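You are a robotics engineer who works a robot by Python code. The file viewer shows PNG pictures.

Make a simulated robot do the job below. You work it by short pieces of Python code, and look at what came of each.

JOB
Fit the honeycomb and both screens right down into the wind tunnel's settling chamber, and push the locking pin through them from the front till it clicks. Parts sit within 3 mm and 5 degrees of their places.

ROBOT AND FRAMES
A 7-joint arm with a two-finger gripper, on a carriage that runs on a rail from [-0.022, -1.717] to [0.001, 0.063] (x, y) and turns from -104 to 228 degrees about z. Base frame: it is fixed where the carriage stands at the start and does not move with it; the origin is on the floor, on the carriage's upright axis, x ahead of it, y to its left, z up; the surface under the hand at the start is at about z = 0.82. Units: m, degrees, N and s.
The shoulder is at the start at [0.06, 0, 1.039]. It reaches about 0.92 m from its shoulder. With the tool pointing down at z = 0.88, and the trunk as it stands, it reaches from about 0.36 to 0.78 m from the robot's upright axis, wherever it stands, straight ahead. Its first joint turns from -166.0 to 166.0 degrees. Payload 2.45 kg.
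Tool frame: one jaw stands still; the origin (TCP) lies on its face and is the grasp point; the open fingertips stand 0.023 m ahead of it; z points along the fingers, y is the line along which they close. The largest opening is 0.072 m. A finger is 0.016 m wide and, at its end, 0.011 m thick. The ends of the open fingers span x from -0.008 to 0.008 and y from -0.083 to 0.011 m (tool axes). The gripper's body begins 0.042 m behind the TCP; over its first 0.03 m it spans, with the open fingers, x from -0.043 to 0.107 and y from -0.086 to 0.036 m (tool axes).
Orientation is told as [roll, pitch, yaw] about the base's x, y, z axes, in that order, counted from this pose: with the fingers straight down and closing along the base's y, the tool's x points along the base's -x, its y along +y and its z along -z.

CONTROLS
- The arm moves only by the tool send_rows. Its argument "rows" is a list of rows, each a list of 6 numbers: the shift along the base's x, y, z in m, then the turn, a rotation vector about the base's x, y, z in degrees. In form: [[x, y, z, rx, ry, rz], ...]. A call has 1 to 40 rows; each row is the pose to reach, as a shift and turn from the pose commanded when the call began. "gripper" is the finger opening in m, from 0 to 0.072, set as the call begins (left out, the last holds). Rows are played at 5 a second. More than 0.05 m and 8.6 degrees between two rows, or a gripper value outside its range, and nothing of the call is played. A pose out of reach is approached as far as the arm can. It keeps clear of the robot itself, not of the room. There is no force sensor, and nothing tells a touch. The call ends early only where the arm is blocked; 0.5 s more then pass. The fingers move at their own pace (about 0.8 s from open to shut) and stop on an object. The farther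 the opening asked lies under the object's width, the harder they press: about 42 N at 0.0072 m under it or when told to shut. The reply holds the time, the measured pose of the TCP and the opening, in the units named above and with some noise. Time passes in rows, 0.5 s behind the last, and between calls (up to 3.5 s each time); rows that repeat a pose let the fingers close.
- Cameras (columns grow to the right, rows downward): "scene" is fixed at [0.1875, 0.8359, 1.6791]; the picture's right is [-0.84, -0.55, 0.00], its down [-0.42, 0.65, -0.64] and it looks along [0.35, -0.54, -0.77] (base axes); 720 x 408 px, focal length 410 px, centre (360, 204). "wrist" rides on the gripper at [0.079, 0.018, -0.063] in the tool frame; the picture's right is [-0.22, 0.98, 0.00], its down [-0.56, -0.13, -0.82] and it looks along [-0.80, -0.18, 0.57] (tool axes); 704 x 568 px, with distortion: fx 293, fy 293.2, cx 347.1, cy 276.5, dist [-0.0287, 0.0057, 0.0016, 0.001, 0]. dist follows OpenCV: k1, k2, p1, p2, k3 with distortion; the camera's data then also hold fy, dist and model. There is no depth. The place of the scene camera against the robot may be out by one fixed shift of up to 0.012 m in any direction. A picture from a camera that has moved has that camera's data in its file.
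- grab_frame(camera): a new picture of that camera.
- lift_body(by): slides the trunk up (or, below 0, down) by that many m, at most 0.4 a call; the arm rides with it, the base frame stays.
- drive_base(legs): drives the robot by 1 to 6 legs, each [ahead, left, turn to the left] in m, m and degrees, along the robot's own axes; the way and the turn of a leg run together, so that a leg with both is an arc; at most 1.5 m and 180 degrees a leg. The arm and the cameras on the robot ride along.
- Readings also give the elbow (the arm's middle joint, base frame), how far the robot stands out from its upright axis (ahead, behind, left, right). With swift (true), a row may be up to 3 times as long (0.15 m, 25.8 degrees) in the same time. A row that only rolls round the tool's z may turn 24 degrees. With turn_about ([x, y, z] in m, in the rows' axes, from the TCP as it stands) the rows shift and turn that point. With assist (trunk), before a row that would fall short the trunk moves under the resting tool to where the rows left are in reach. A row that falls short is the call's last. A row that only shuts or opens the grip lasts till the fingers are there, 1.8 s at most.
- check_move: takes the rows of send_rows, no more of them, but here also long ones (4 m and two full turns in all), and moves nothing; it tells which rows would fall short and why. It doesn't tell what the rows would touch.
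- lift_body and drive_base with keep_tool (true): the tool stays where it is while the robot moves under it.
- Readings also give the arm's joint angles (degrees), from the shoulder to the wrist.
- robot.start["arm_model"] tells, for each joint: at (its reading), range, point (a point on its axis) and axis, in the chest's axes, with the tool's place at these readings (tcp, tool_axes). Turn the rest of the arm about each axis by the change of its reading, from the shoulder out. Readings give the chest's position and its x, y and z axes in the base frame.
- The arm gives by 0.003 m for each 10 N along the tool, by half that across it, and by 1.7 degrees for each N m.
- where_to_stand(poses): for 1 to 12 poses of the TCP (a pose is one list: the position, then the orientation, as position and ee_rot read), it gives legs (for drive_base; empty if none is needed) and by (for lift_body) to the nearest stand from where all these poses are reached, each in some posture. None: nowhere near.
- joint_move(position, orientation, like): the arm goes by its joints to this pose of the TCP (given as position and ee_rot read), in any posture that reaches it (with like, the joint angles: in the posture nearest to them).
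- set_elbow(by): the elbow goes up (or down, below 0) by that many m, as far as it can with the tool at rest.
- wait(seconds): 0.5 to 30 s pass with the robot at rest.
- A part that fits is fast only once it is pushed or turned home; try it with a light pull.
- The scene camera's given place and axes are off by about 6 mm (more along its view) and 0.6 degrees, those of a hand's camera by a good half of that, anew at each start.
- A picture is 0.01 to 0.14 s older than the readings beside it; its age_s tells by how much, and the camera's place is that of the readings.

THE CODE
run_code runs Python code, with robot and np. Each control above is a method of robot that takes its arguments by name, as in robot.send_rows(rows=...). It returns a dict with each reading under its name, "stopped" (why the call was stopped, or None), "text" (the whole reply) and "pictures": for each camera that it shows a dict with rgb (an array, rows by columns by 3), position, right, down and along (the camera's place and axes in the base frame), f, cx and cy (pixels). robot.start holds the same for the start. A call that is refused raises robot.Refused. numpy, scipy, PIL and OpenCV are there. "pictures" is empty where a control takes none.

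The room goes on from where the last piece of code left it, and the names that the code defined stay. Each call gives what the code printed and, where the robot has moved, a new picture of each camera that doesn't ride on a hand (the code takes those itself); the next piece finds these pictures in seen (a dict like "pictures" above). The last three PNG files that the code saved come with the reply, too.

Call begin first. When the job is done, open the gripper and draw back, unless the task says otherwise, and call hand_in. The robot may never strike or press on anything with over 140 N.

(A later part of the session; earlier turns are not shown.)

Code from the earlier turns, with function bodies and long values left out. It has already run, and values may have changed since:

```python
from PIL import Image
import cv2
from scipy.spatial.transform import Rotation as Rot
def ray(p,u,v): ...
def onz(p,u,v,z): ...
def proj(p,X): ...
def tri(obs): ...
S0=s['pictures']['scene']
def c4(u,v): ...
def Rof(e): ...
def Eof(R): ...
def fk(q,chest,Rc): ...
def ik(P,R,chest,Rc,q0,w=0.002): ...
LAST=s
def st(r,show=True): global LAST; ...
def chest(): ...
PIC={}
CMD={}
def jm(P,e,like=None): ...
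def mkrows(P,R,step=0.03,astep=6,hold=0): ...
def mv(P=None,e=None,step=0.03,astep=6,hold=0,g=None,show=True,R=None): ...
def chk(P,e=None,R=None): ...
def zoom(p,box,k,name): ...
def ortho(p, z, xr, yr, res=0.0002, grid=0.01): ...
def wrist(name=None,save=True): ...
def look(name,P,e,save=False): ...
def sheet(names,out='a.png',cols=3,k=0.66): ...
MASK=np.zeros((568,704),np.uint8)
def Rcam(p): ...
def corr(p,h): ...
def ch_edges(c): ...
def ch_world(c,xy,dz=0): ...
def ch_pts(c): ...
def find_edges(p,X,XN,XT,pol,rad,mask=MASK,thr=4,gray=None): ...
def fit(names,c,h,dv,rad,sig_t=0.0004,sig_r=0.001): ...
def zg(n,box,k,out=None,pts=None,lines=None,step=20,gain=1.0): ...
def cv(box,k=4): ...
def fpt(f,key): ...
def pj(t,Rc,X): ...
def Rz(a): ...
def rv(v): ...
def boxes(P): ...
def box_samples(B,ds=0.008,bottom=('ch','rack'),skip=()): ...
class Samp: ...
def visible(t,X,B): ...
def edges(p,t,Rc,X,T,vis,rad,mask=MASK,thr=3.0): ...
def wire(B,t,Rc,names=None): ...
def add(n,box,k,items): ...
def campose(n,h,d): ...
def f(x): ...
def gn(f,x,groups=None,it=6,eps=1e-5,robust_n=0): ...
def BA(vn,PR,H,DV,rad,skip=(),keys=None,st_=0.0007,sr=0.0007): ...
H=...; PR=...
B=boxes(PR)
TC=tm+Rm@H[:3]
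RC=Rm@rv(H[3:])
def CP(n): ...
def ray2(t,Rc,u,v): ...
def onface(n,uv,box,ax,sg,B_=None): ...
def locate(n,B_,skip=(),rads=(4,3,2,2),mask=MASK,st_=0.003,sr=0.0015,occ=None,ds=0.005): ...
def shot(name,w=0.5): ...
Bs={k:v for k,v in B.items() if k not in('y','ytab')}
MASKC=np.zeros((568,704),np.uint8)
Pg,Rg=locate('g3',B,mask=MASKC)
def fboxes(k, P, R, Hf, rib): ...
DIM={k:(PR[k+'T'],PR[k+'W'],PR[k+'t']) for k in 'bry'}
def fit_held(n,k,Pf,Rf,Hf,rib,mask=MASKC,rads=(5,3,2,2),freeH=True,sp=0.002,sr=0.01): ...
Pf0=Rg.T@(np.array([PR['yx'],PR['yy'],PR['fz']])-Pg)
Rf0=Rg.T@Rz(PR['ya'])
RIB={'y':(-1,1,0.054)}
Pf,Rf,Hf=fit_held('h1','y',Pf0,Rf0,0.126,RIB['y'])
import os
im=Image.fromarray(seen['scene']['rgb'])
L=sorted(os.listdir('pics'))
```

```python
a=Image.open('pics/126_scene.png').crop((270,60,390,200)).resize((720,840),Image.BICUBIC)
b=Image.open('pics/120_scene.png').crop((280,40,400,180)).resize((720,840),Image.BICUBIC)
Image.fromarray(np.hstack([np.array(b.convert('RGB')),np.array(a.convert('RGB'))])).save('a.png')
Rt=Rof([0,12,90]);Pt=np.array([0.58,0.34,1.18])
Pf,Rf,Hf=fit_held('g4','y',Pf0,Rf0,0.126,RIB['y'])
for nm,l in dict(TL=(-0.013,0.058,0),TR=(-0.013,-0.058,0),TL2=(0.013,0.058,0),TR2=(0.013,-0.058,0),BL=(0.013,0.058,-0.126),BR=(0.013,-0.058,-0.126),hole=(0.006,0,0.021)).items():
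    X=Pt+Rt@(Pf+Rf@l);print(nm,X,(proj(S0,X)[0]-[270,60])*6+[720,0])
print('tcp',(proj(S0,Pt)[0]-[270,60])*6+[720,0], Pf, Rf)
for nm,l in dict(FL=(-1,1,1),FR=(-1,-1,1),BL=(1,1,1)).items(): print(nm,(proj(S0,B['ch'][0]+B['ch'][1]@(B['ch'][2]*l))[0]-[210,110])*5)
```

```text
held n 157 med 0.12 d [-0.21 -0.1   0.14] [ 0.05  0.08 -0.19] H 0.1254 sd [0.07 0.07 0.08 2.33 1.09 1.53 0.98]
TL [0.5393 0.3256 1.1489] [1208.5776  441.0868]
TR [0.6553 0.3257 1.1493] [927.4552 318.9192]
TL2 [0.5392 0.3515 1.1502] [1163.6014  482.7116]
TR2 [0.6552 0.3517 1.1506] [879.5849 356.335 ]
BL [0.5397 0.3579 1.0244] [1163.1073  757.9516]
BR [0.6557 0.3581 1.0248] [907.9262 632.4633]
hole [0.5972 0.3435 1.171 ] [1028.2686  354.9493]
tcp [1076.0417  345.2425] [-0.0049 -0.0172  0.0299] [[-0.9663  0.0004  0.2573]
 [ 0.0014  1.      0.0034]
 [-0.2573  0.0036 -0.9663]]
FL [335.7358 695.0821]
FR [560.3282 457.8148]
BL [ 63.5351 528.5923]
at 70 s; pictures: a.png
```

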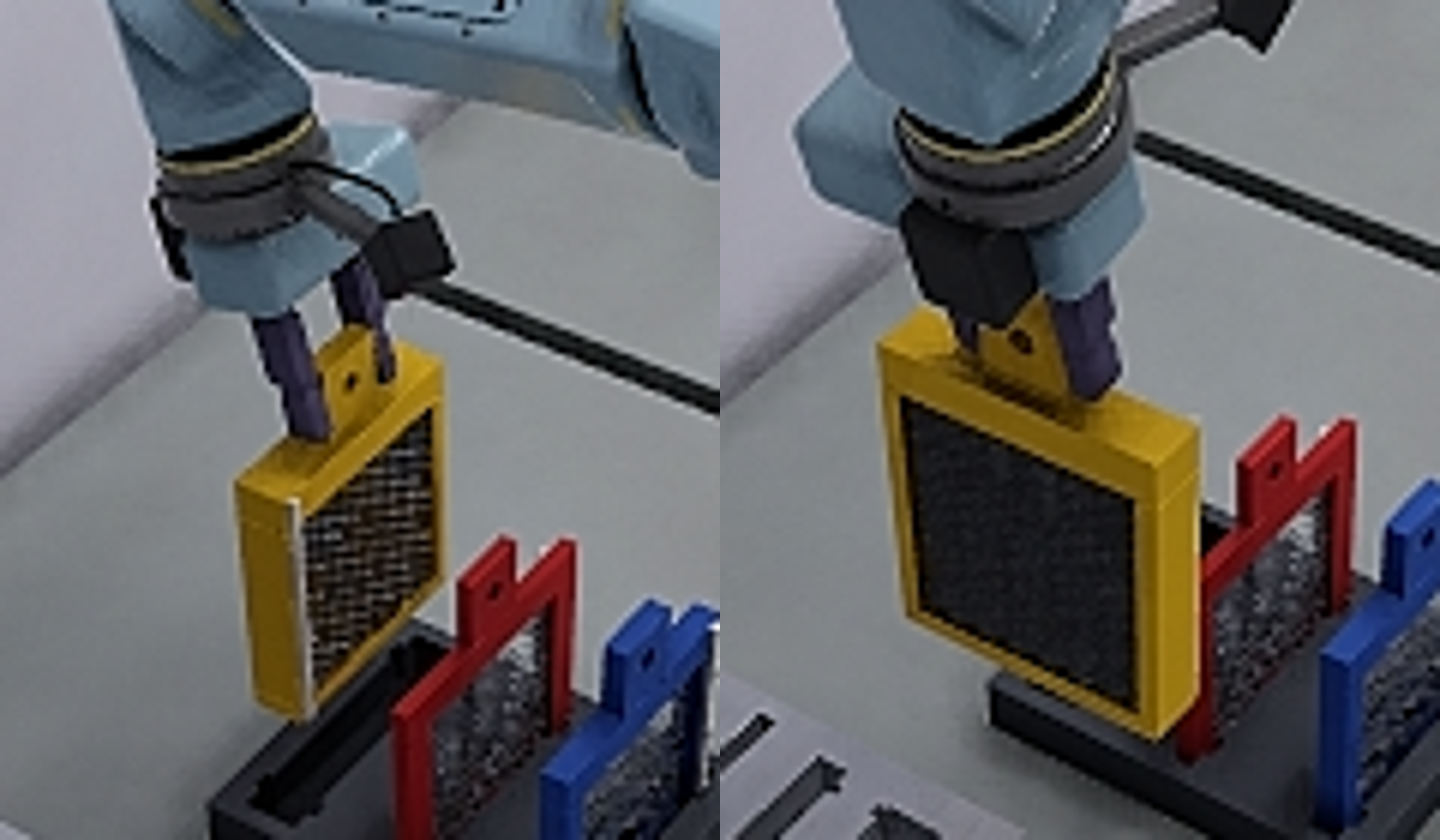

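```python
mv([0.56,0.40,1.10],[0,25,180],g=0.072,hold=2);shot('f1')
look('f2',[0.50,0.27,1.06],[0,20,150])
look('f3',[0.47,0.27,1.04],[0,10,90])
sheet(['f1','f2','f3'],cols=2,k=1.0)
```

```text
t 71.1 pos [0.559, 0.4006, 1.0984] rot [-0.3, 24.9, 179.8] g 0.0715 q [-9.3, 31.2, 2.8, 93.6, -37.8, 43.8, -136.1] stop None
   err mm [-1.   0.6 -1.6] deg [ 0.27  0.1  -0.07]
t 73.4 pos [0.5016, 0.2692, 1.0592] rot [0.0, 20.0, 150.2] g 0.0715 q [-9.1, 24.3, -7.0, 113.5, -35.8, 39.7, -112.0] stop None
   err mm [ 1.6 -0.8 -0.8] deg [0.  0.  0.2]
t 76.5 pos [0.4693, 0.2701, 1.04] rot [-0.1, 10.3, 90.1] g 0.0715 q [-14.1, 28.0, -15.2, 109.9, -17.6, 55.2, -77.2] stop None
   err mm [-0.7  0.1  0. ] deg [-0.3  -0.1   0.12]
at 77 s; pictures: scene, a.png
```

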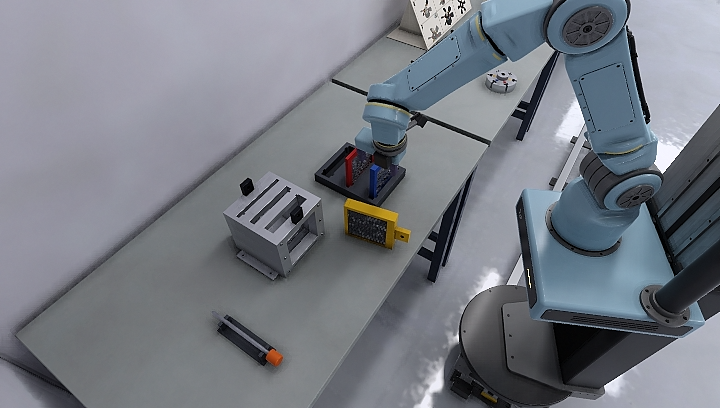

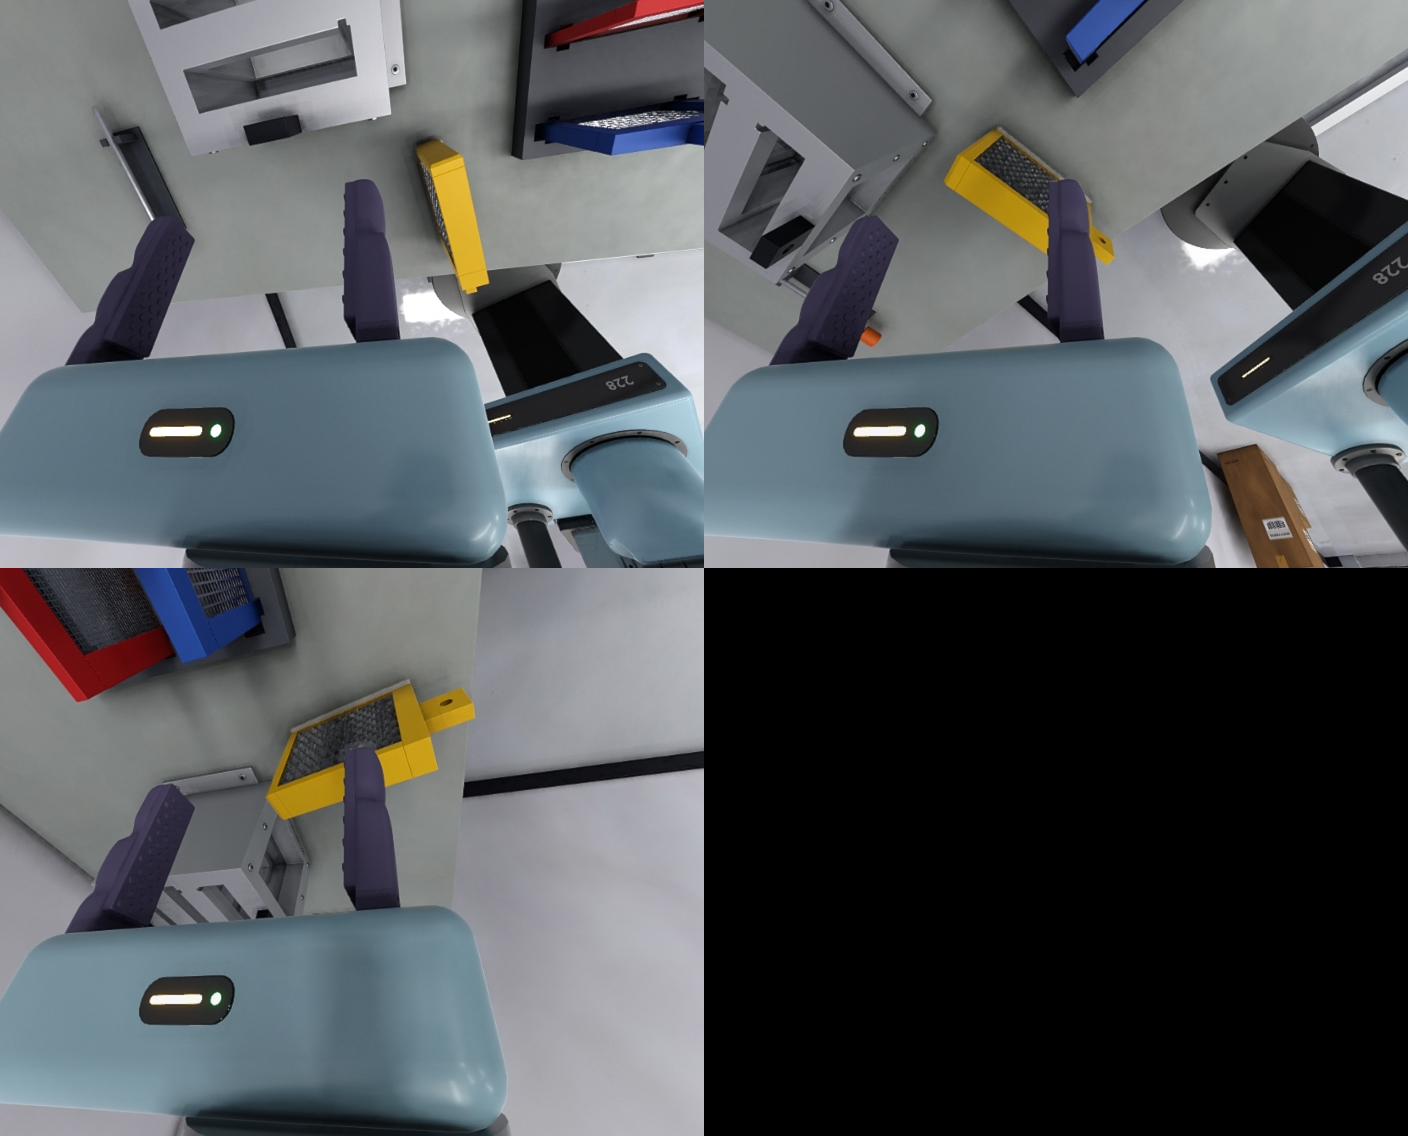

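```python
for n in('f1','f2','f3'): locate(n,Bs,st_=0.001)
def onz2(n,u,v,z):
    t,d=ray2(*CP(n),u,v);return t+d*(z-t[2])/d[2]
zt=PR['tz']+0.1153
for n,uv in (('f3',(267,795-568)),('f3',(283,819-568)),('f3',(437,769-568)),('f3',(430,736-568)),('f1',(431,166)),('f1',(462,155)),('f1',(462,290)),('f1',(489,283))): print(n,onz2(n,*uv,zt))
print('edge',onz2('f3',481,20,PR['tz']),onz2('f3',453,330,PR['tz']),onz2('f1',690,249,PR['tz']),onz2('f1',220,296,PR['tz']))
```

```text
f1 n 299 med 0.1 d [ 0.1 -0.7  0.5] [-0.04 -0.04 -0.05] TCP seen [0.5579 0.4013 1.0998] [ -0.26  24.8  179.81] seen-cmd [-2.1  1.3 -0.2]
f2 n 276 med 0.17 d [0.6 0.5 0.7] [-0.03  0.04  0.01] TCP seen [0.5013 0.271  1.0601] [  0.08  20.05 150.25] seen-cmd [1.3 1.  0.1]
f3 n 271 med 0.22 d [ 0.7 -0.6 -0.1] [-0.16  0.04  0.05] TCP seen [0.4696 0.2712 1.0421] [ 0.11 10.43 90.25] seen-cmd [-0.4  1.2  2.1]
f3 [0.5474 0.3253 0.9378]
f3 [0.5437 0.3503 0.9378]
f3 [0.421  0.3258 0.9378]
f3 [0.4254 0.3008 0.9378]
f1 [0.545  0.3499 0.9378]
f1 [0.5493 0.3259 0.9378]
f1 [0.4211 0.3264 0.9378]
f1 [0.426  0.3011 0.9378]
edge [0.3679 0.2449 0.8225] [0.3724 0.6588 0.8225] [0.3669 0.0217 0.8225] [0.3782 0.6754 0.8225]
at 77 s; pictures: none, as the robot has not moved
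```

```python
a=np.radians(11.2);fz=-np.array([np.cos(a),np.sin(a),0]);nn=np.array([np.sin(a),-np.cos(a),0])
Rfall=np.c_[-nn,np.cross(fz,-nn),fz];Pfall=np.array([0.4233,0.3134,PR['tz']+0.0577]);print(Rfall)
# refine
def fit_world(vs,k,P0,R0_,Hf,rib,rads=(4,2,2),mask=MASK,occ={}):
    x=np.r_[np.zeros(6),Hf];mk=lambda x:fboxes(k,P0+x[:3],rv(x[3:6])@R0_,x[6],rib)
    S=Samp(box_samples(mk(x),0.003,bottom=('f',),skip=('rib',)))
    for rad in rads:
        X,T=S.pts(mk(x));O=[edges(PIC[n],*CP(n),X,T,visible(CP(n)[0],X,{**mk(x),**occ}),rad,mask) for n in vs]
        f=lambda x:np.r_[np.concatenate([((pj(*CP(n),S.pts(mk(x))[0][o[:,0].astype(int)])-o[:,1:3])*o[:,3:5]).sum(1)/0.4 for n,o in zip(vs,O)]),x[:3]/0.005,x[3:6]/0.02,(x[6]-Hf)/0.003]
        N=sum(map(len,O));x,r,sd=gn(f,x,it=2,robust_n=N)
    print('n',N,'med',np.median(np.abs(r[:N])*0.4).round(2),(x[:3]*1000).round(2),np.degrees(x[3:6]).round(2),x[6])
    return P0+x[:3],rv(x[3:6])@R0_,x[6]
Pfall,Rfall,Hf=fit_world(['f1','f2','f3'],'y',Pfall,Rfall,0.1255,RIB['y']);print(Pfall,Rfall)
th=np.radians(15)
Rft=Rof([0,15,0])  # tool in frame axes
RG=Rfall@Rft;PG=Pfall+Rfall@[0.003,0.018,0.029];print(PG,Eof(RG),RG)
for by,hd,cz in ((0.06,25,1.087),(0.06,25,0.95),(-0.05,25,1.087),(-0.15,25,1.087),(-0.15,45,1.0),(0.06,-10,1.087)):
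    ch_=np.array([0,by,cz]);Rc_=Rz(np.radians(hd))
    for q0 in([-30,40,0,120,-60,100,-60],[-30,40,-30,120,0,100,-100],[-30,40,-30,120,60,-100,-100],[-60,40,-60,120,60,100,-100]):
        qq,e1,e2=ik(PG,RG,ch_,Rc_,np.array(q0,float));print(by,hd,cz,qq.round(0),round(e1,1),round(e2,1),fk(qq,ch_,Rc_)[2][3].round(2))
print(robot.where_to_stand(poses=[list(map(float,np.r_[PG,Eof(RG)]))])['text'])
```

```text
[[-0.1942  0.     -0.981 ]
 [ 0.981   0.     -0.1942]
 [-0.     -1.     -0.    ]]
n 476 med 0.15 [-0.27  0.14 -0.54] [-0.27 -0.08  0.05] 0.12524359894796241
[0.423  0.3135 0.8797] [[-0.195   0.0014 -0.9808]
 [ 0.9808 -0.0046 -0.195 ]
 [-0.0048 -1.     -0.0005]]
[0.394  0.3107 0.8617] [-90.0995   0.2596  86.2458] [[-0.0655  0.0014  0.9979]
 [-0.9978 -0.0046 -0.0655]
 [ 0.0045 -1.      0.0017]]
0.06 25 1.087 [ -31.   73.   -0.  134. -164.  130.   67.] 0.0 0.0 [0.28 0.42 1.17]
0.06 25 1.087 [-93. 111. -57. 134.  61. -25. -11.] 0.0 0.0 [-0.09  0.43  0.92]
0.06 25 1.087 [-53.  77. -20. 134.  97. -96. -27.] 0.0 0.0 [0.15 0.48 1.14]
0.06 25 1.087 [-91. 108. -55. 134.  67. -30. -17.] 0.0 0.0 [-0.08  0.44  0.94]
0.06 25 0.95 [ -27.   50.    5.  146. -164.  126.   57.] 0.0 0.0 [0.26 0.35 1.18]
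0.06 25 0.95 [-86.  87. -67. 146.  50. -41. -16.] 0.0 0.0 [-0.06  0.48  0.96]
0.06 25 0.95 [-51.  53. -22. 146.  91. -98. -38.] 0.0 0.0 [0.15 0.42 1.17]
0.06 25 0.95 [-84.  83. -65. 146.  56. -45. -21.] 0.0 0.0 [-0.05  0.48  0.98]
-0.05 25 1.087 [ -38.   70.    3.  119. -152.  119.   57.] 0.0 0.0 [0.23 0.33 1.19]
-0.05 25 1.087 [-93. 105. -62. 119. 105. -19. -69.] 0.0 0.0 [-0.1   0.33  0.97]
-0.05 25 1.087 [-54.  72. -15. 119. 103. -93. -49.] 0.0 0.0 [0.14 0.36 1.18]
-0.05 25 1.087 [-95. 109. -66. 119. 112. -12. -78.] 0.0 0.0 [-0.1   0.32  0.94]
-0.15 25 1.087 [ -45.   72.    1.  101. -140.  108.   49.] 0.0 0.0 [0.19 0.25 1.18]
-0.15 25 1.087 [-82.  90. -52. 101. 122. -44. -88.] 0.0 0.0 [-0.04  0.27  1.06]
-0.15 25 1.087 [-53.  72. -10. 101. 109. -95. -66.] 0.0 0.0 [0.14 0.26 1.17]
-0.15 25 1.087 [-87.  96. -59. 101. 130. -35. -97.] 0.0 0.0 [-0.06  0.26  1.02]
-0.15 45 1.0 [ -24.   59.   -1.  111. -140.  104.   48.] 0.0 0.0 [0.17 0.24 1.17]
-0.15 45 1.0 [-74. 115. -90. 111.  51.  18. -38.] 0.0 0.0 [-0.1   0.23  0.83]
-0.15 45 1.0 [-36.  61. -17. 111. 104. -88. -71.] 0.0 0.0 [0.11 0.26 1.16]
-0.15 45 1.0 [-69.  92. -69. 111. 121. -23. -99.] 0.0 0.0 [-0.09  0.28  0.97]
0.06 -10 1.087 [ -66.   72.    5.  130. -164.  132.   59.] 0.0 0.0 [0.28 0.38 1.18]
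0.06 -10 1.087 [-131.  112.  -61.  130.   65.  -16.  -23.] 0.0 0.0 [-0.1   0.38  0.92]
0.06 -10 1.087 [ -83.   73.  -13.  130.  102. -103.  -33.] 0.0 0.0 [0.18 0.43 1.17]
0.06 -10 1.087 [-129.  108.  -59.  130.   73.  -22.  -29.] 0.0 0.0 [-0.09  0.4   0.94]
legs: []
by: 0.0
at 77 s; pictures: scene
```

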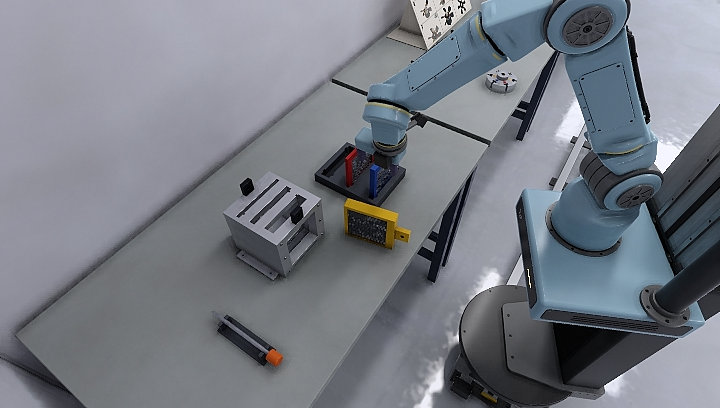

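```python
from scipy.spatial.transform import Slerp
def simpath(way,q0,n=8):
    q=np.array(q0,float)
    for (P0,R0_,b0),(P1,R1,b1) in zip(way[:-1],way[1:]):
        sl=Slerp([0,1],Rot.from_matrix([R0_,R1]));mx=0;me=0
        for t in np.linspace(0,1,n+1)[1:]:
            b=np.array(b0)*(1-t)+np.array(b1)*t
            qn,e1,e2=ik(np.array(P0)*(1-t)+np.array(P1)*t,sl(t).as_matrix(),np.array([0,b[0],b[2]]),Rz(np.radians(b[1])),q);mx=max(mx,np.abs(qn-q).max());q=qn;me=max(me,e1,e2)
        print(np.round(P1,3),q.round(0),'maxstep',round(mx),'err',round(me,1),'elbow',fk(q,np.array([0,b1[0],b1[2]]),Rz(np.radians(b1[1])))[2][3].round(2))
b0=(-0.12,25,1.087);b1=(0.06,25,1.087);RF=Rof([0,15,179.4])
way=[(PG,RG,b0),(PG+[-0.06,0,0],RG,b0),(PG+[-0.06,0,0.2],RG,b0),(PG,RG,b0),(PG+[0,0,0.16],RG,b0),([0.46,0.36,1.04],RF,b0),([0.46,0.40,1.04],RF,b1),([0.5,0.436,1.165],RF,b1),([0.627,0.436,1.165],RF,b1),([0.627,0.436,0.99],RF,b1)]
for q0 in ([-53,72,-10,101,109,-95,-66],[-45,72,1,101,-140,108,49]):
    simpath(way,q0);print()
```

```text
[0.334 0.311 0.862] [-60.  71. -10. 110. 115. -97. -59.] maxstep 6 err 0.0 elbow [0.1  0.3  1.18]
[0.334 0.311 1.062] [-59.  43.  -9. 121. 113. -98. -76.] maxstep 4 err 0.0 elbow [0.09 0.21 1.36]
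[0.394 0.311 0.862] [-53.  72. -11. 107. 107. -95. -61.] maxstep 4 err 0.0 elbow [0.14 0.29 1.18]
[0.394 0.311 1.022] [-52.  49. -10. 117. 105. -95. -73.] maxstep 3 err 0.0 elbow [0.14 0.23 1.32]
[0.46 0.36 1.04] [ -56.   51.  -52.   85.   19.   60. -170.] maxstep 47 err 0.0 elbow [0.14 0.23 1.33]
[0.46 0.4  1.04] [ -47.   35.  -43.  108.   15.   40. -172.] maxstep 3 err 0.0 elbow [0.16 0.32 1.4 ]
[0.5   0.436 1.165] [ -44.   32.  -43.   86.   -2.   67. -172.] maxstep 3 err 0.0 elbow [0.17 0.3  1.41]
[0.627 0.436 1.165] [ -15.   44.  -14.   56.  -21.   80. -172.] maxstep 5 err 0.0 elbow [0.3  0.28 1.35]
[0.627 0.436 0.99 ] [ -15.   52.  -12.   72.  -12.   52. -161.] maxstep 4 err 0.0 elbow [0.32 0.3  1.31]

[0.334 0.311 0.862] [ -49.   71.    3.  110. -138.  114.   53.] maxstep 6 err 0.0 elbow [0.16 0.29 1.19]
[0.334 0.311 1.062] [ -49.   42.    3.  121. -135.  108.   39.] maxstep 4 err 0.0 elbow [0.13 0.2  1.36]
[0.394 0.311 0.862] [ -44.   71.    0.  107. -142.  109.   52.] maxstep 4 err 0.0 elbow [0.2  0.27 1.18]
[0.394 0.311 1.022] [ -44.   49.    1.  117. -140.  104.   43.] maxstep 3 err 0.0 elbow [0.17 0.21 1.33]
[0.46 0.36 1.04] [  -5.   45.   36.   85.  -64.   66. -115.] maxstep 39 err 0.0 elbow [0.31 0.08 1.35]
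[0.46 0.4  1.04] [  12.   34.   39.  108.  -61.   51. -112.] maxstep 3 err 0.0 elbow [0.29 0.17 1.41]
[0.5   0.436 1.165] [  10.   32.   42.   86.  -57.   75. -135.] maxstep 3 err 0.0 elbow [0.28 0.17 1.42]
[0.627 0.436 1.165] [   7.   47.   36.   56.  -63.   88. -155.] maxstep 5 err 0.0 elbow [0.35 0.21 1.34]
[0.627 0.436 0.99 ] [   9.   56.   35.   72.  -65.   63. -134.] maxstep 4 err 0.0 elbow [0.39 0.2  1.29]
at 77 s; pictures: none, as the robot has not moved
```

```python
mv([0.45,0.30,1.12],[0,0,90])
def drive_y(y,keep=True,turn=0):
    x0,y0,hd=LAST['robot x, y, heading'];dy=y-y0;dx=dy*0.023/1.78;a=np.radians(hd)
    r=st(robot.drive_base(legs=[[float(dx*np.cos(a)+dy*np.sin(a)),float(-dx*np.sin(a)+dy*np.cos(a)),turn]],keep_tool=keep));print(r['robot x, y, heading'],r['chest position'])
    return r
drive_y(-0.12)
def resync():
    r=st(robot.wait(seconds=0.5));CMD['P']=np.array(r['position']);CMD['R']=Rof(r['ee_rot'])
resync()
chk([0.34,0.315,1.08],R=RG)
```

```text
t 78.1 pos [0.4497, 0.2994, 1.1176] rot [-0.2, 0.2, 90.3] g 0.0715 q [-12.1, 18.7, -10.8, 108.0, -13.0, 62.8, -82.5] stop None
   err mm [-0.3 -0.6 -2.4] deg [-0.2 -0.2  0.3]
t 82.1 pos [0.4482, 0.3003, 1.1184] rot [-0.2, 0.2, 90.3] g 0.0715 q [-25.0, 32.9, -8.2, 83.6, -16.5, 75.3, -70.2] stop None
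[-0.0033, -0.1224, 25.2] [-0.0029, -0.118, 1.0877]
t 82.6 pos [0.4492, 0.3006, 1.1195] rot [-0.1, 0.2, 90.3] g 0.0715 q [-25.0, 32.9, -8.2, 83.7, -16.5, 75.3, -70.2] stop None
every row is in reach
at 83 s; pictures: scene
```

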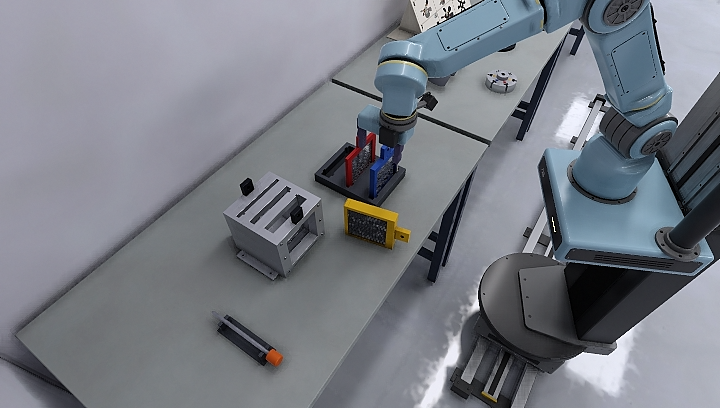

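```python
mv([0.34,0.315,1.08],R=RG,astep=5)
chk([0.335,0.313,0.865])
print(LAST['elbow'],LAST['stands out'])
```

```text
t 86.9 pos [0.3393, 0.3151, 1.079] rot [-89.9, 0.0, 86.5] g 0.0715 q [-100.5, 78.7, -79.3, 120.9, -65.3, 20.5, 51.9] stop None
   err mm [-0.7  0.1 -1. ] deg [0.27 0.18 0.25]
every row is in reach
[-0.1488, 0.2544, 1.1635] [0.517, 0.898, 0.47, 1.681]
at 87 s; pictures: scene
```

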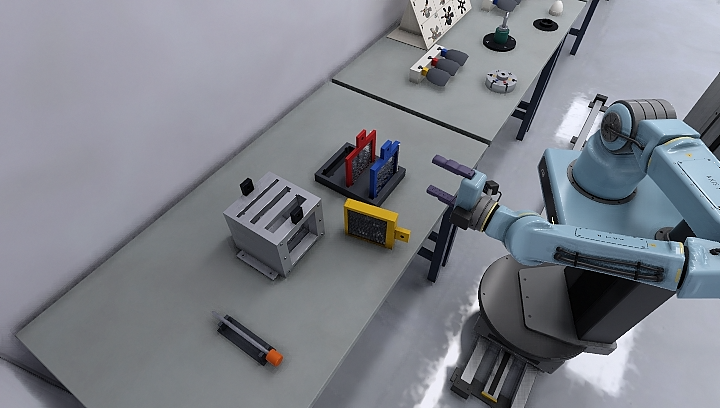

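```python
mv([0.335,0.313,0.97],step=0.02);print(LAST['elbow'])
mv([0.335,0.313,0.865],step=0.015,hold=2);print(LAST['elbow'])
shot('f4')
Bf=fboxes('y',Pfall,Rfall,Hf,RIB['y'])
Pt,Rt=locate('f4',{**Bs,**Bf},skip=('rib',))
zg('f4',(0,0,704,400),2,'a.png',pts=wire({**Bs,**Bf},*CP('f4'))[::2]);
```

```text
t 88.5 pos [0.3343, 0.3113, 0.9677] rot [-89.9, 0.1, 86.5] g 0.0715 q [-99.8, 90.2, -69.9, 118.5, -59.6, 22.3, 59.6] stop None
   err mm [-0.7 -1.7 -2.3] deg [0.17 0.19 0.25]
[-0.1492, 0.2581, 1.0731]
t 90.4 pos [0.3344, 0.313, 0.8623] rot [-89.9, 0.1, 86.5] g 0.0715 q [-97.6, 99.3, -60.7, 110.0, -54.4, 29.1, 61.8] stop None
   err mm [-0.6  0.  -2.7] deg [0.17 0.19 0.25]
[-0.1332, 0.2594, 1.0039]
f4 n 204 med 0.23 d [-0.1 -2.   1.1] [-0.03 -0.04  0.15] TCP seen [0.3332 0.3135 0.8642] [-89.76   0.16  86.69] seen-cmd [-1.8  0.5 -0.8]
at 91 s; pictures: scene, a.png
```

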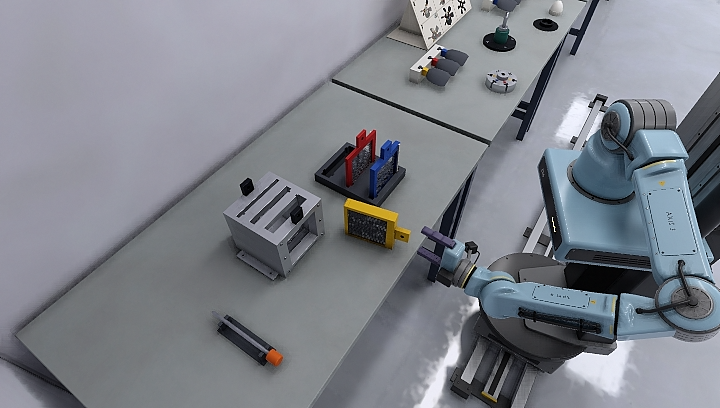

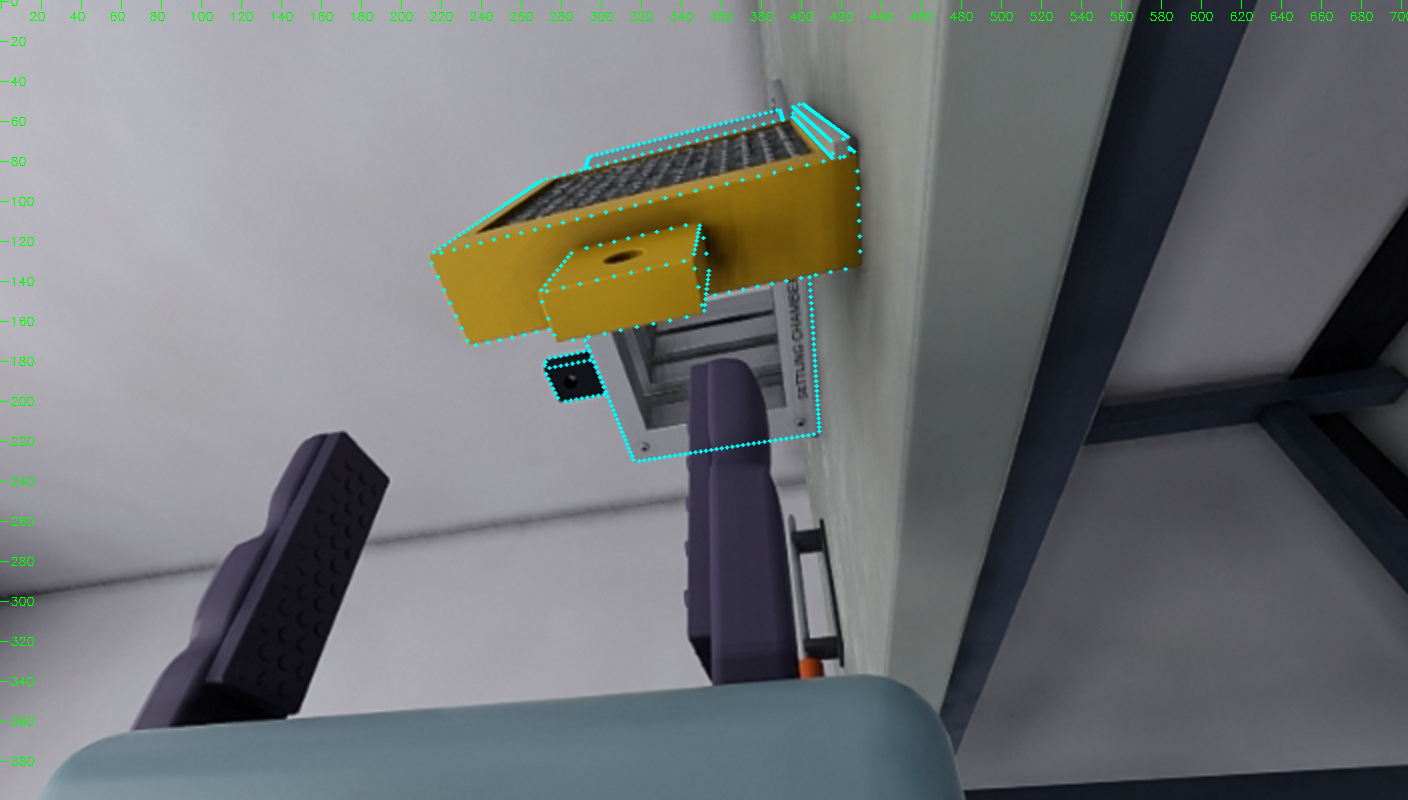

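```python
RGc=rv(np.radians([-0.25,-0.15,-0.35]))@RG
mv([0.35,0.3105,0.8590],R=RGc,step=0.01)
mv([0.395,0.3102,0.8590],step=0.008,hold=2)
shot('f5')
Pt,Rt=locate('f5',{**Bs,**Bf},skip=('rib',))
print('in frame axes',(Rfall.T@(Pt-Pfall)*1000).round(1),Eof(Rfall.T@Rt).round(2))
zg('f5',(60,0,564,380),2,'a.png',pts=wire({**Bs,**Bf},*CP('f5'))[::2]);
```

```text
t 91.7 pos [0.3507, 0.311, 0.8583] rot [-90.1, 0.5, 86.0] g 0.0715 q [-95.7, 100.6, -61.3, 109.1, -54.6, 28.2, 62.3] stop None
   err mm [ 0.7  0.5 -0.7] deg [0.01 0.17 0.1 ]
t 93.5 pos [0.3959, 0.3115, 0.8589] rot [-90.1, 0.4, 86.0] g 0.0715 q [-90.7, 103.6, -65.0, 106.6, -55.3, 23.4, 65.3] stop None
   err mm [ 0.9  1.3 -0.1] deg [0.11 0.16 0.1 ]
f5 n 140 med 0.22 d [ 0.6 -1.8  1.4] [0.01 0.06 0.26] TCP seen [0.3947 0.3098 0.8609] [-90.13   0.55  86.24] seen-cmd [-0.3 -0.4  1.9]
in frame axes [ 2.  18.8 28.5] [ 0.05 15.    0.3 ]
at 94 s; pictures: scene, a.png
```

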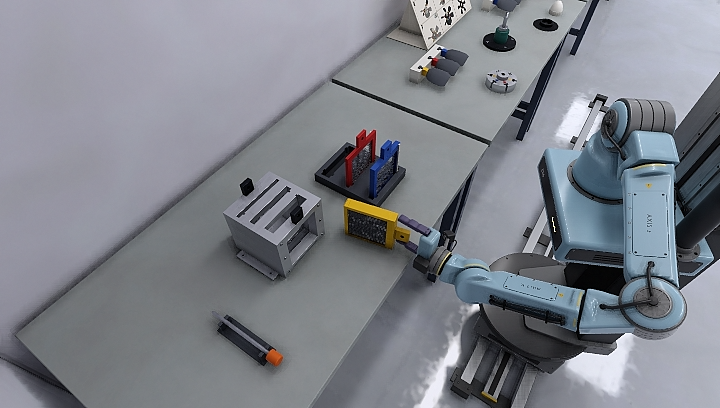

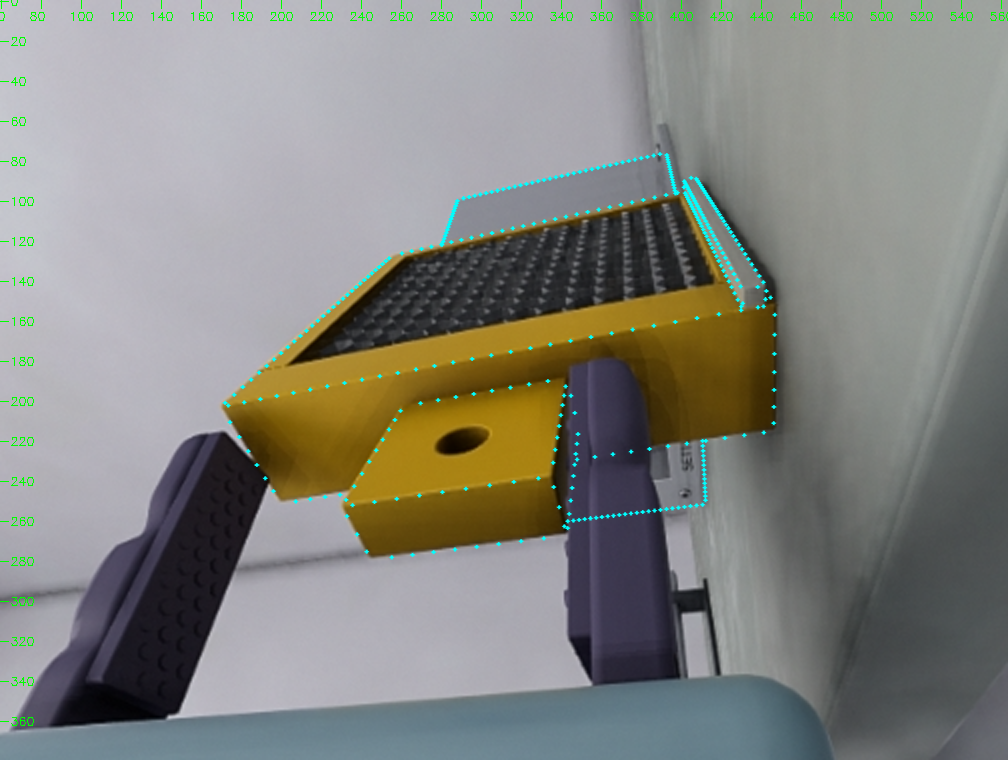

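```python
mv(CMD['P']+[0.0008,0.0008,0.0015],hold=3,g=0.042)
mv(hold=5,g=0.0)
shot('f6')
mv(CMD['P']+[0,0,0.02],step=0.004)
shot('f7')
Pf,Rf,_=fit_held('f6','y',Pf,Rf,0.1253,RIB['y'],freeH=False)
Pf,Rf,_=fit_held('f7','y',Pf,Rf,0.1253,RIB['y'],freeH=False)
shot('f8',8);print(LAST['grip_width'])
Pf,Rf,_=fit_held('f8','y',Pf,Rf,0.1253,RIB['y'],freeH=False)
zg('f8',(60,0,564,380),2,'a.png',pts=wire(fboxes('y',Pf,Rf,0.1253,RIB['y']),TC,RC)[::2]);
```

```text
t 94.9 pos [0.3956, 0.3111, 0.8603] rot [-90.1, 0.4, 86.0] g 0.0417 q [-90.6, 103.5, -65.2, 106.5, -55.4, 23.3, 65.2] stop None
   err mm [-0.2  0.1 -0.2] deg [0.11 0.16 0.1 ]
t 96.7 pos [0.3955, 0.3112, 0.8607] rot [-90.2, 0.5, 86.1] g 0.0355 q [-90.6, 103.5, -65.2, 106.5, -55.4, 23.3, 65.2] stop None
   err mm [-0.3  0.2  0.2] deg [0.   0.07 0.2 ]
t 98.5 pos [0.3963, 0.311, 0.8795] rot [-90.2, 0.3, 86.0] g 0.0355 q [-91.0, 102.1, -66.8, 108.4, -55.9, 21.4, 65.3] stop None
   err mm [ 0.5  0.  -1. ] deg [0.2  0.05 0.1 ]
held n 158 med 0.19 d [-0.28  0.63 -2.29] [ 0.82 -0.56  1.1 ] H 0.1253 sd [0.07 0.07 0.09 1.75 0.44 0.93 0.01]
held n 158 med 0.23 d [-0.08 -0.01  0.11] [0.1  0.01 0.  ] H 0.1253 sd [0.07 0.07 0.09 1.66 0.43 0.95 0.01]
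0.0355
held n 158 med 0.21 d [ 0.01 -0.01 -0.  ] [-0.01 -0.01 -0.01] H 0.1253 sd [0.07 0.07 0.09 1.67 0.43 0.95 0.01]
at 107 s; pictures: scene, a.png
```

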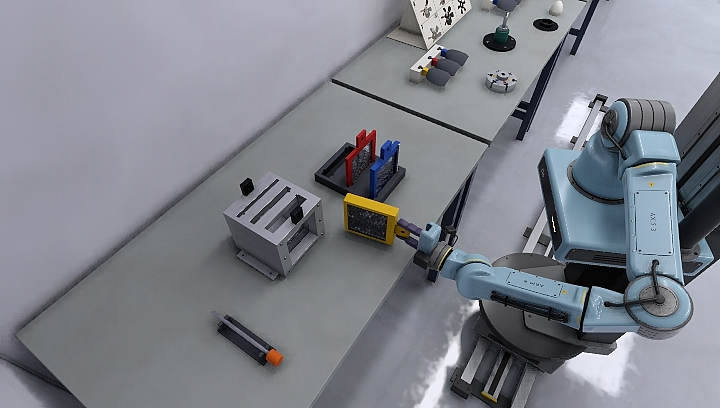

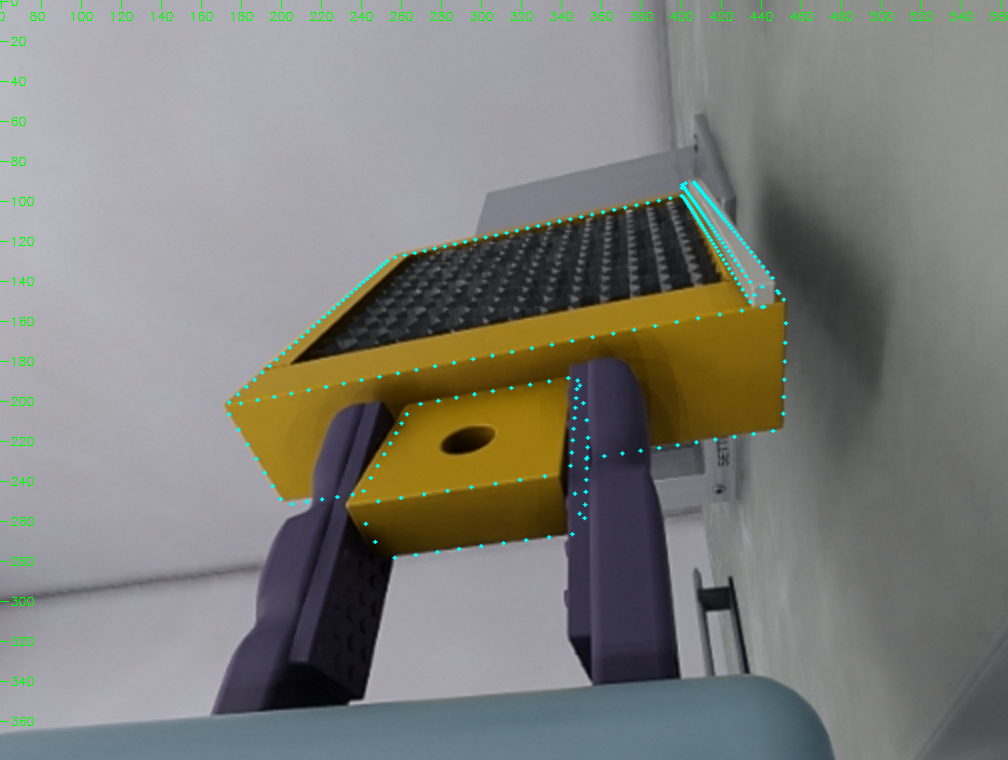

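```python
mv([0.40,0.33,1.02],step=0.015)
RU=Rz(np.radians(101.2))@Rof([0,15,0])
chk([0.46,0.35,1.02],R=RU)
mv([0.46,0.35,1.02],R=RU,astep=3);print(LAST['elbow'])
shot('f9')
Pf,Rf,_=fit_held('f9','y',Pf,Rf,0.1253,RIB['y'],freeH=False)
```

```text
t 109.4 pos [0.3999, 0.3298, 1.0182] rot [-90.2, 0.3, 86.0] g 0.0355 q [-91.1, 87.4, -76.4, 113.0, -63.3, 17.8, 57.8] stop None
   err mm [-0.1 -0.2 -1.8] deg [0.2  0.05 0.1 ]
every row is in reach
t 116.0 pos [0.459, 0.3506, 1.0185] rot [-0.1, 15.0, 101.3] g 0.0355 q [-27.7, 48.9, -3.5, 71.5, -33.1, 82.1, -70.5] stop None
   err mm [-1.   0.6 -1.5] deg [ 0.02 -0.09  0.13]
[0.2553, 0.1697, 1.3247]
held n 151 med 0.24 d [ 0.47 -0.09  0.07] [ 0.12 -0.18  0.12] H 0.1253 sd [0.07 0.06 0.09 1.54 0.45 0.97 0.01]
at 116 s; pictures: scene
```

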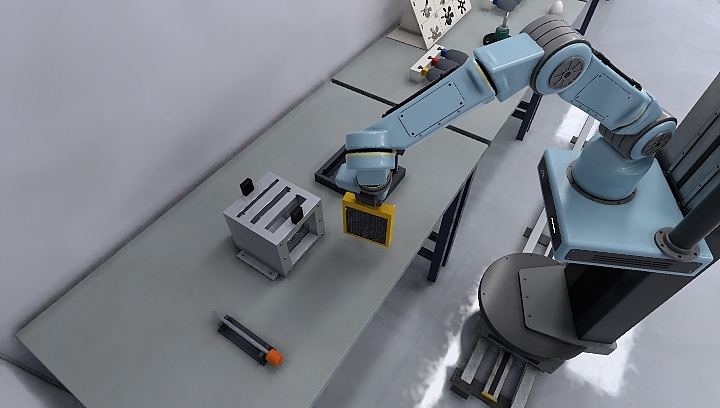

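```python
mv([0.48,0.37,0.99],step=0.01)
mv([0.49,0.38,0.99],[0,15,179.4],astep=3)
if LAST['grip_width']>0.03:
    drive_y(0.06)
    shot('f10');Pf,Rf,_=fit_held('f10','y',Pf,Rf,0.1253,RIB['y'],freeH=False)
    print(LAST['position'],LAST['ee_rot'],CMD['P'])
```

```text
t 117.9 pos [0.4807, 0.371, 0.988] rot [-0.2, 15.0, 101.3] g 0.0355 q [-27.2, 55.5, -3.5, 63.2, -33.7, 84.1, -71.7] stop None
   err mm [ 0.7  1.  -2. ] deg [ 0.04 -0.19  0.15]
t 123.7 pos [0.4895, 0.3782, 0.9889] rot [0.2, 15.1, 179.4] g 0.0355 q [-18.1, 49.3, 13.2, 77.9, -44.9, 56.2, -124.0] stop None
   err mm [-0.5 -1.8 -1.1] deg [-0.19 -0.1  -0.05]
t 127.8 pos [0.4899, 0.3784, 0.9894] rot [0.1, 15.1, 179.2] g 0.0355 q [-3.0, 35.0, 12.7, 108.4, -43.9, 34.7, -120.9] stop None
[-0.0023, 0.0595, 24.9] [0.0004, 0.0605, 1.0866]
held n 153 med 0.17 d [ 0.07  0.03 -0.39] [-0.02  0.03 -0.14] H 0.1253 sd [0.08 0.06 0.1  1.53 0.46 0.96 0.01]
[0.49, 0.3786, 0.9893] [0.1, 15.1, 179.2] [0.49 0.38 0.99]
at 128 s; pictures: scene
```

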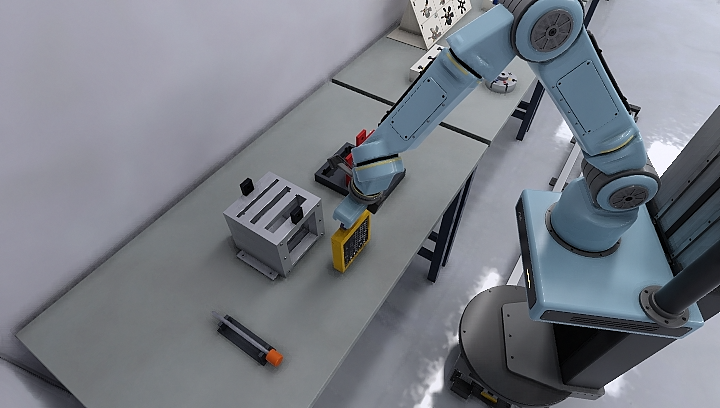

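```python
mv([0.50,0.42,1.165],step=0.02)
mv([0.6275,0.4365,1.165],step=0.02)
mv([0.6275,0.4365,1.135],step=0.01,hold=2)
shot('h2')
zg('h2',(140,0,520,300),3,'a.png',gain=1.2);
```

```text
t 130.6 pos [0.5006, 0.4194, 1.1646] rot [0.1, 15.1, 179.2] g 0.0355 q [-1.5, 26.4, 19.8, 88.6, -41.5, 67.5, -143.2] stop None
   err mm [ 0.6 -0.6 -0.4] deg [-0.1  -0.1  -0.23]
t 132.4 pos [0.6288, 0.4372, 1.1646] rot [0.1, 15.1, 179.2] g 0.0355 q [-1.2, 44.1, 16.9, 56.2, -46.4, 83.2, -160.1] stop None
   err mm [ 1.3  0.7 -0.4] deg [-0.1  -0.1  -0.23]
t 133.4 pos [0.6268, 0.4347, 1.1345] rot [0.1, 15.2, 179.2] g 0.0355 q [-0.6, 44.4, 17.3, 61.0, -45.3, 77.3, -156.2] stop None
   err mm [-0.7 -1.8 -0.5] deg [-0.1  -0.2  -0.23]
at 134 s; pictures: scene, a.png
```

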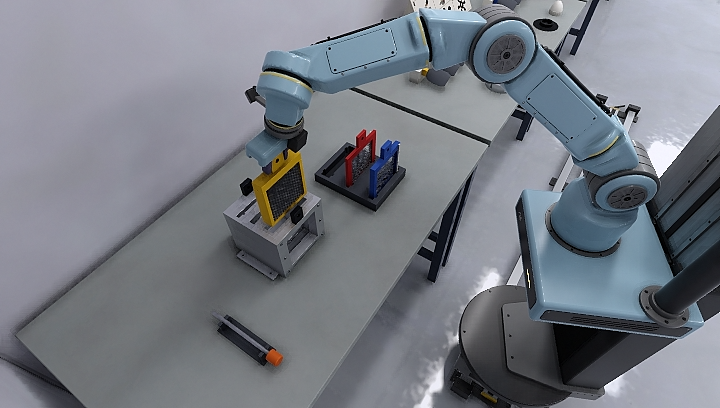

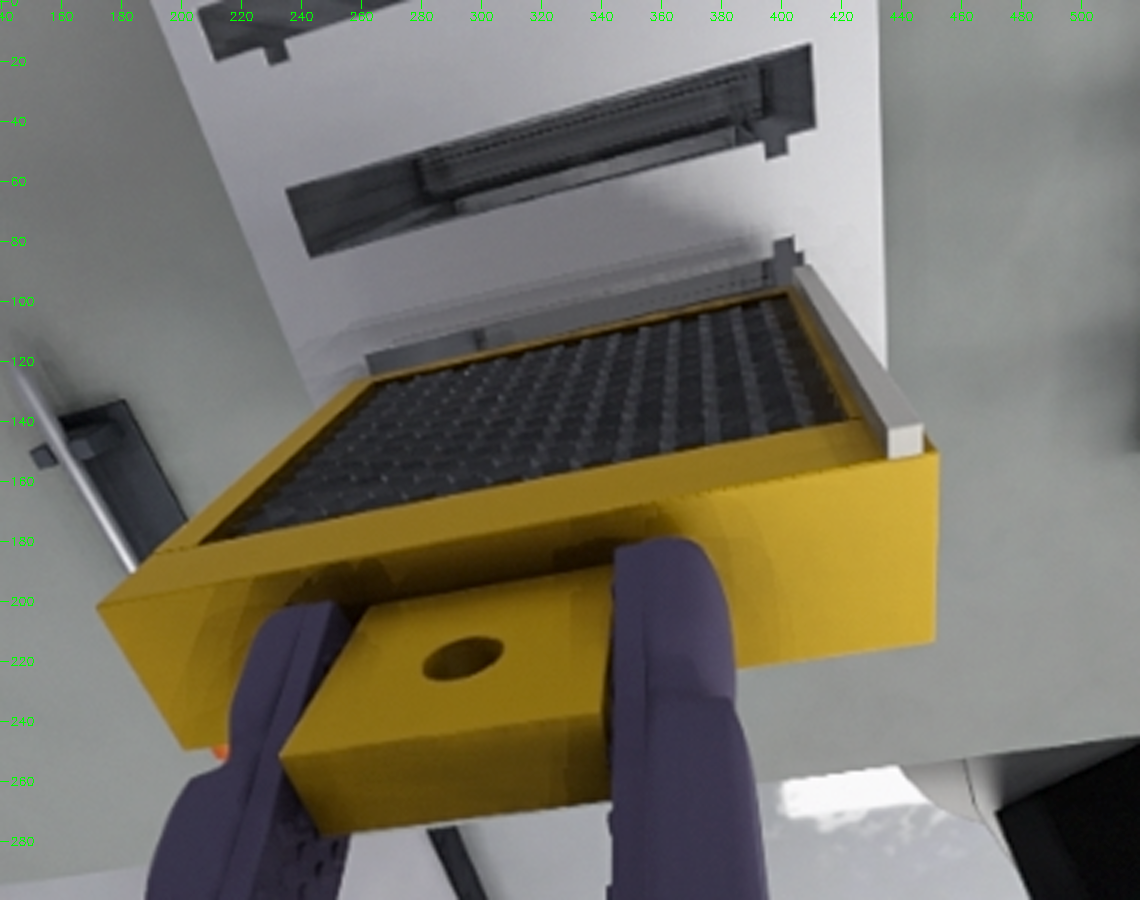

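```python
MASKC=np.zeros((568,704),np.uint8)
cv2.fillPoly(MASKC,[np.array([[333,172],[386,172],[403,335],[470,335],[515,568],[0,568],[0,400],[60,360],[158,350],[184,262],[205,245],[216,196],[256,194],[268,205],[243,250],[262,275],[246,350],[335,340]])],1)
RIBD={'w':0.004,'d':0.004}
def fboxes(k,P,R,Hf,rib):
    T,W,tt=DIM[k]
    b={'f':(P+R@[0,0,-Hf/2],R,np.array([T,W,Hf])/2),'ftab':(P+R@[0,0,PR['th']/2],R,np.array([tt,PR['tw'],PR['th']])/2)}
    b['rib']=(P+R@[rib[0]*(T/2+RIBD['d']/2),rib[1]*rib[2],-Hf/2],R,np.array([RIBD['d'],RIBD['w'],Hf])/2)
    return b
for n in ('h2','f10','f9','f8'):
    Pf_,Rf_,Hf_=fit_held(n,'y',Pf,Rf,0.1253,RIB['y'],mask=MASKC,freeH=True,sr=0.03);print(n,Pf_*1000,Rot.from_matrix(Rf_.T@Rft.T).as_rotvec(degrees=True))
Pf,Rf,_=fit_held('h2','y',Pf,Rf,0.1253,RIB['y'],mask=MASKC,freeH=False,sr=0.03)
for XY in [(888,426),(922,423),(923,453),(889,458)]:
    t,d=ray2(TC,RC,*cv((140,0),3)(*XY));a=(t-Pf)@Rf;dd=d@Rf;print((a-dd*a[2]/dd[2])*1000)
for XY in [(793,268),(812,265)]:
    t,d=ray2(TC,RC,*cv((140,0),3)(*XY));a=(t-Pf)@Rf;dd=d@Rf;print((a-dd*(a[2]+0.1253)/dd[2])*1000)
BC={k:B[k] for k in('ch','s0','s1','s2','lugF','lugB')}
def rel(n,k,slot,flip,extra={},show=True):
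    # pose of the held frame against the slot
    t,Rc=campose(n,H,np.zeros(6));Rt=Rc@RC.T;Pt=t-Rt@TC
    occ={**BC,**extra,**{a:(o,R,hs+0.001) for a,(o,R,hs) in fboxes(k,Pt+Rt@Pf,Rt@Rf,HF,RIB[k]).items()}}
    Pt,Rt=locate(n,{**BC,**extra},mask=MASKC,occ=occ,ds=0.003,rads=(5,3,2,2))
    o,R,_=B[slot];Pw=Pt+Rt@Pf;Rw=Rt@Rf
    bot=R.T@(Pw+Rw@[0,0,-HF]-o);top=R.T@(Pw-o);ang=Rot.from_matrix(R.T@Rw@Rz(np.pi*flip)).as_rotvec(degrees=True)
    print('bottom',(bot*1000).round(2),'top',(top*1000).round(2),'angles',ang.round(2))
    if show: zg(n,(140,0,520,300),3,'a.png',gain=1.2,pts=np.vstack([wire({**BC,**extra,**fboxes(k,Pw,Rw,HF,RIB[k])},*CP(n))[::2]]))
    return bot,top,ang,Pt,Rt
HF=0.1253
bot,top,ang,Pt,Rt=rel('h2','y','s2',1)
for XY in [(774,240),(794,236),(775,258)]: print(onface('h2',cv((140,0),3)(*XY),'s2',2,1)[0])
```

```text
held n 156 med 0.12 d [ 0.1  -0.25  0.06] [-0.92  0.4  -0.45] H 0.1195 sd [0.07 0.07 0.08 2.4  1.01 1.57 0.87]
h2 [ -4.6448 -16.9411  27.4465] [0.4431 0.2041 0.5163]
held n 158 med 0.19 d [-0.01 -0.16  0.15] [-0.65  0.4  -0.38] H 0.1196 sd [0.08 0.08 0.08 2.56 1.12 1.68 0.95]
f10 [ -4.759  -16.8507  27.5316] [0.7195 0.2046 0.5061]
held n 144 med 0.13 d [ 0.33 -0.38  0.09] [-0.94  0.4  -0.54] H 0.1179 sd [0.08 0.08 0.08 2.68 1.2  1.83 1.01]
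f9 [ -4.4173 -17.0683  27.4756] [0.4013 0.2067 0.43  ]
held n 155 med 0.2 d [-0.39 -0.16  0.17] [-0.6   0.36 -0.27] H 0.1218 sd [0.08 0.08 0.09 2.6  1.08 1.66 0.93]
f8 [ -5.1409 -16.845   27.5524] [0.8004 0.2444 0.599 ]
held n 154 med 0.16 d [-0.1   0.04  0.25] [-0.13  0.03  0.05] H 0.1253 sd [0.07 0.06 0.09 1.61 0.43 0.93 0.01]
[-17.0445  51.5949   0.    ]
[-16.6922  55.5422   0.    ]
[-13.1573  55.7121   0.    ]
[-13.2664  51.6836   0.    ]
[ -17.5918   54.5321 -125.3   ]
[ -17.4021   58.8339 -125.3   ]
h2 n 200 med 0.1 d [ 0.9 -1.4  0.1] [ 0.01 -0.02 -0.05] TCP seen [0.6248 0.4364 1.1351] [  0.17  14.96 179.2 ] seen-cmd [-2.7 -0.1  0.1]
bottom [-3.31  0.63 20.86] top [ -1.99  -1.96 146.13] angles [ 1.17  0.61 -1.  ]
[ 17.1634 -51.7558   0.    ]
[ 17.0336 -56.5912   0.    ]
[ 13.3202 -51.6035   0.    ]
at 134 s; pictures: a.png
```

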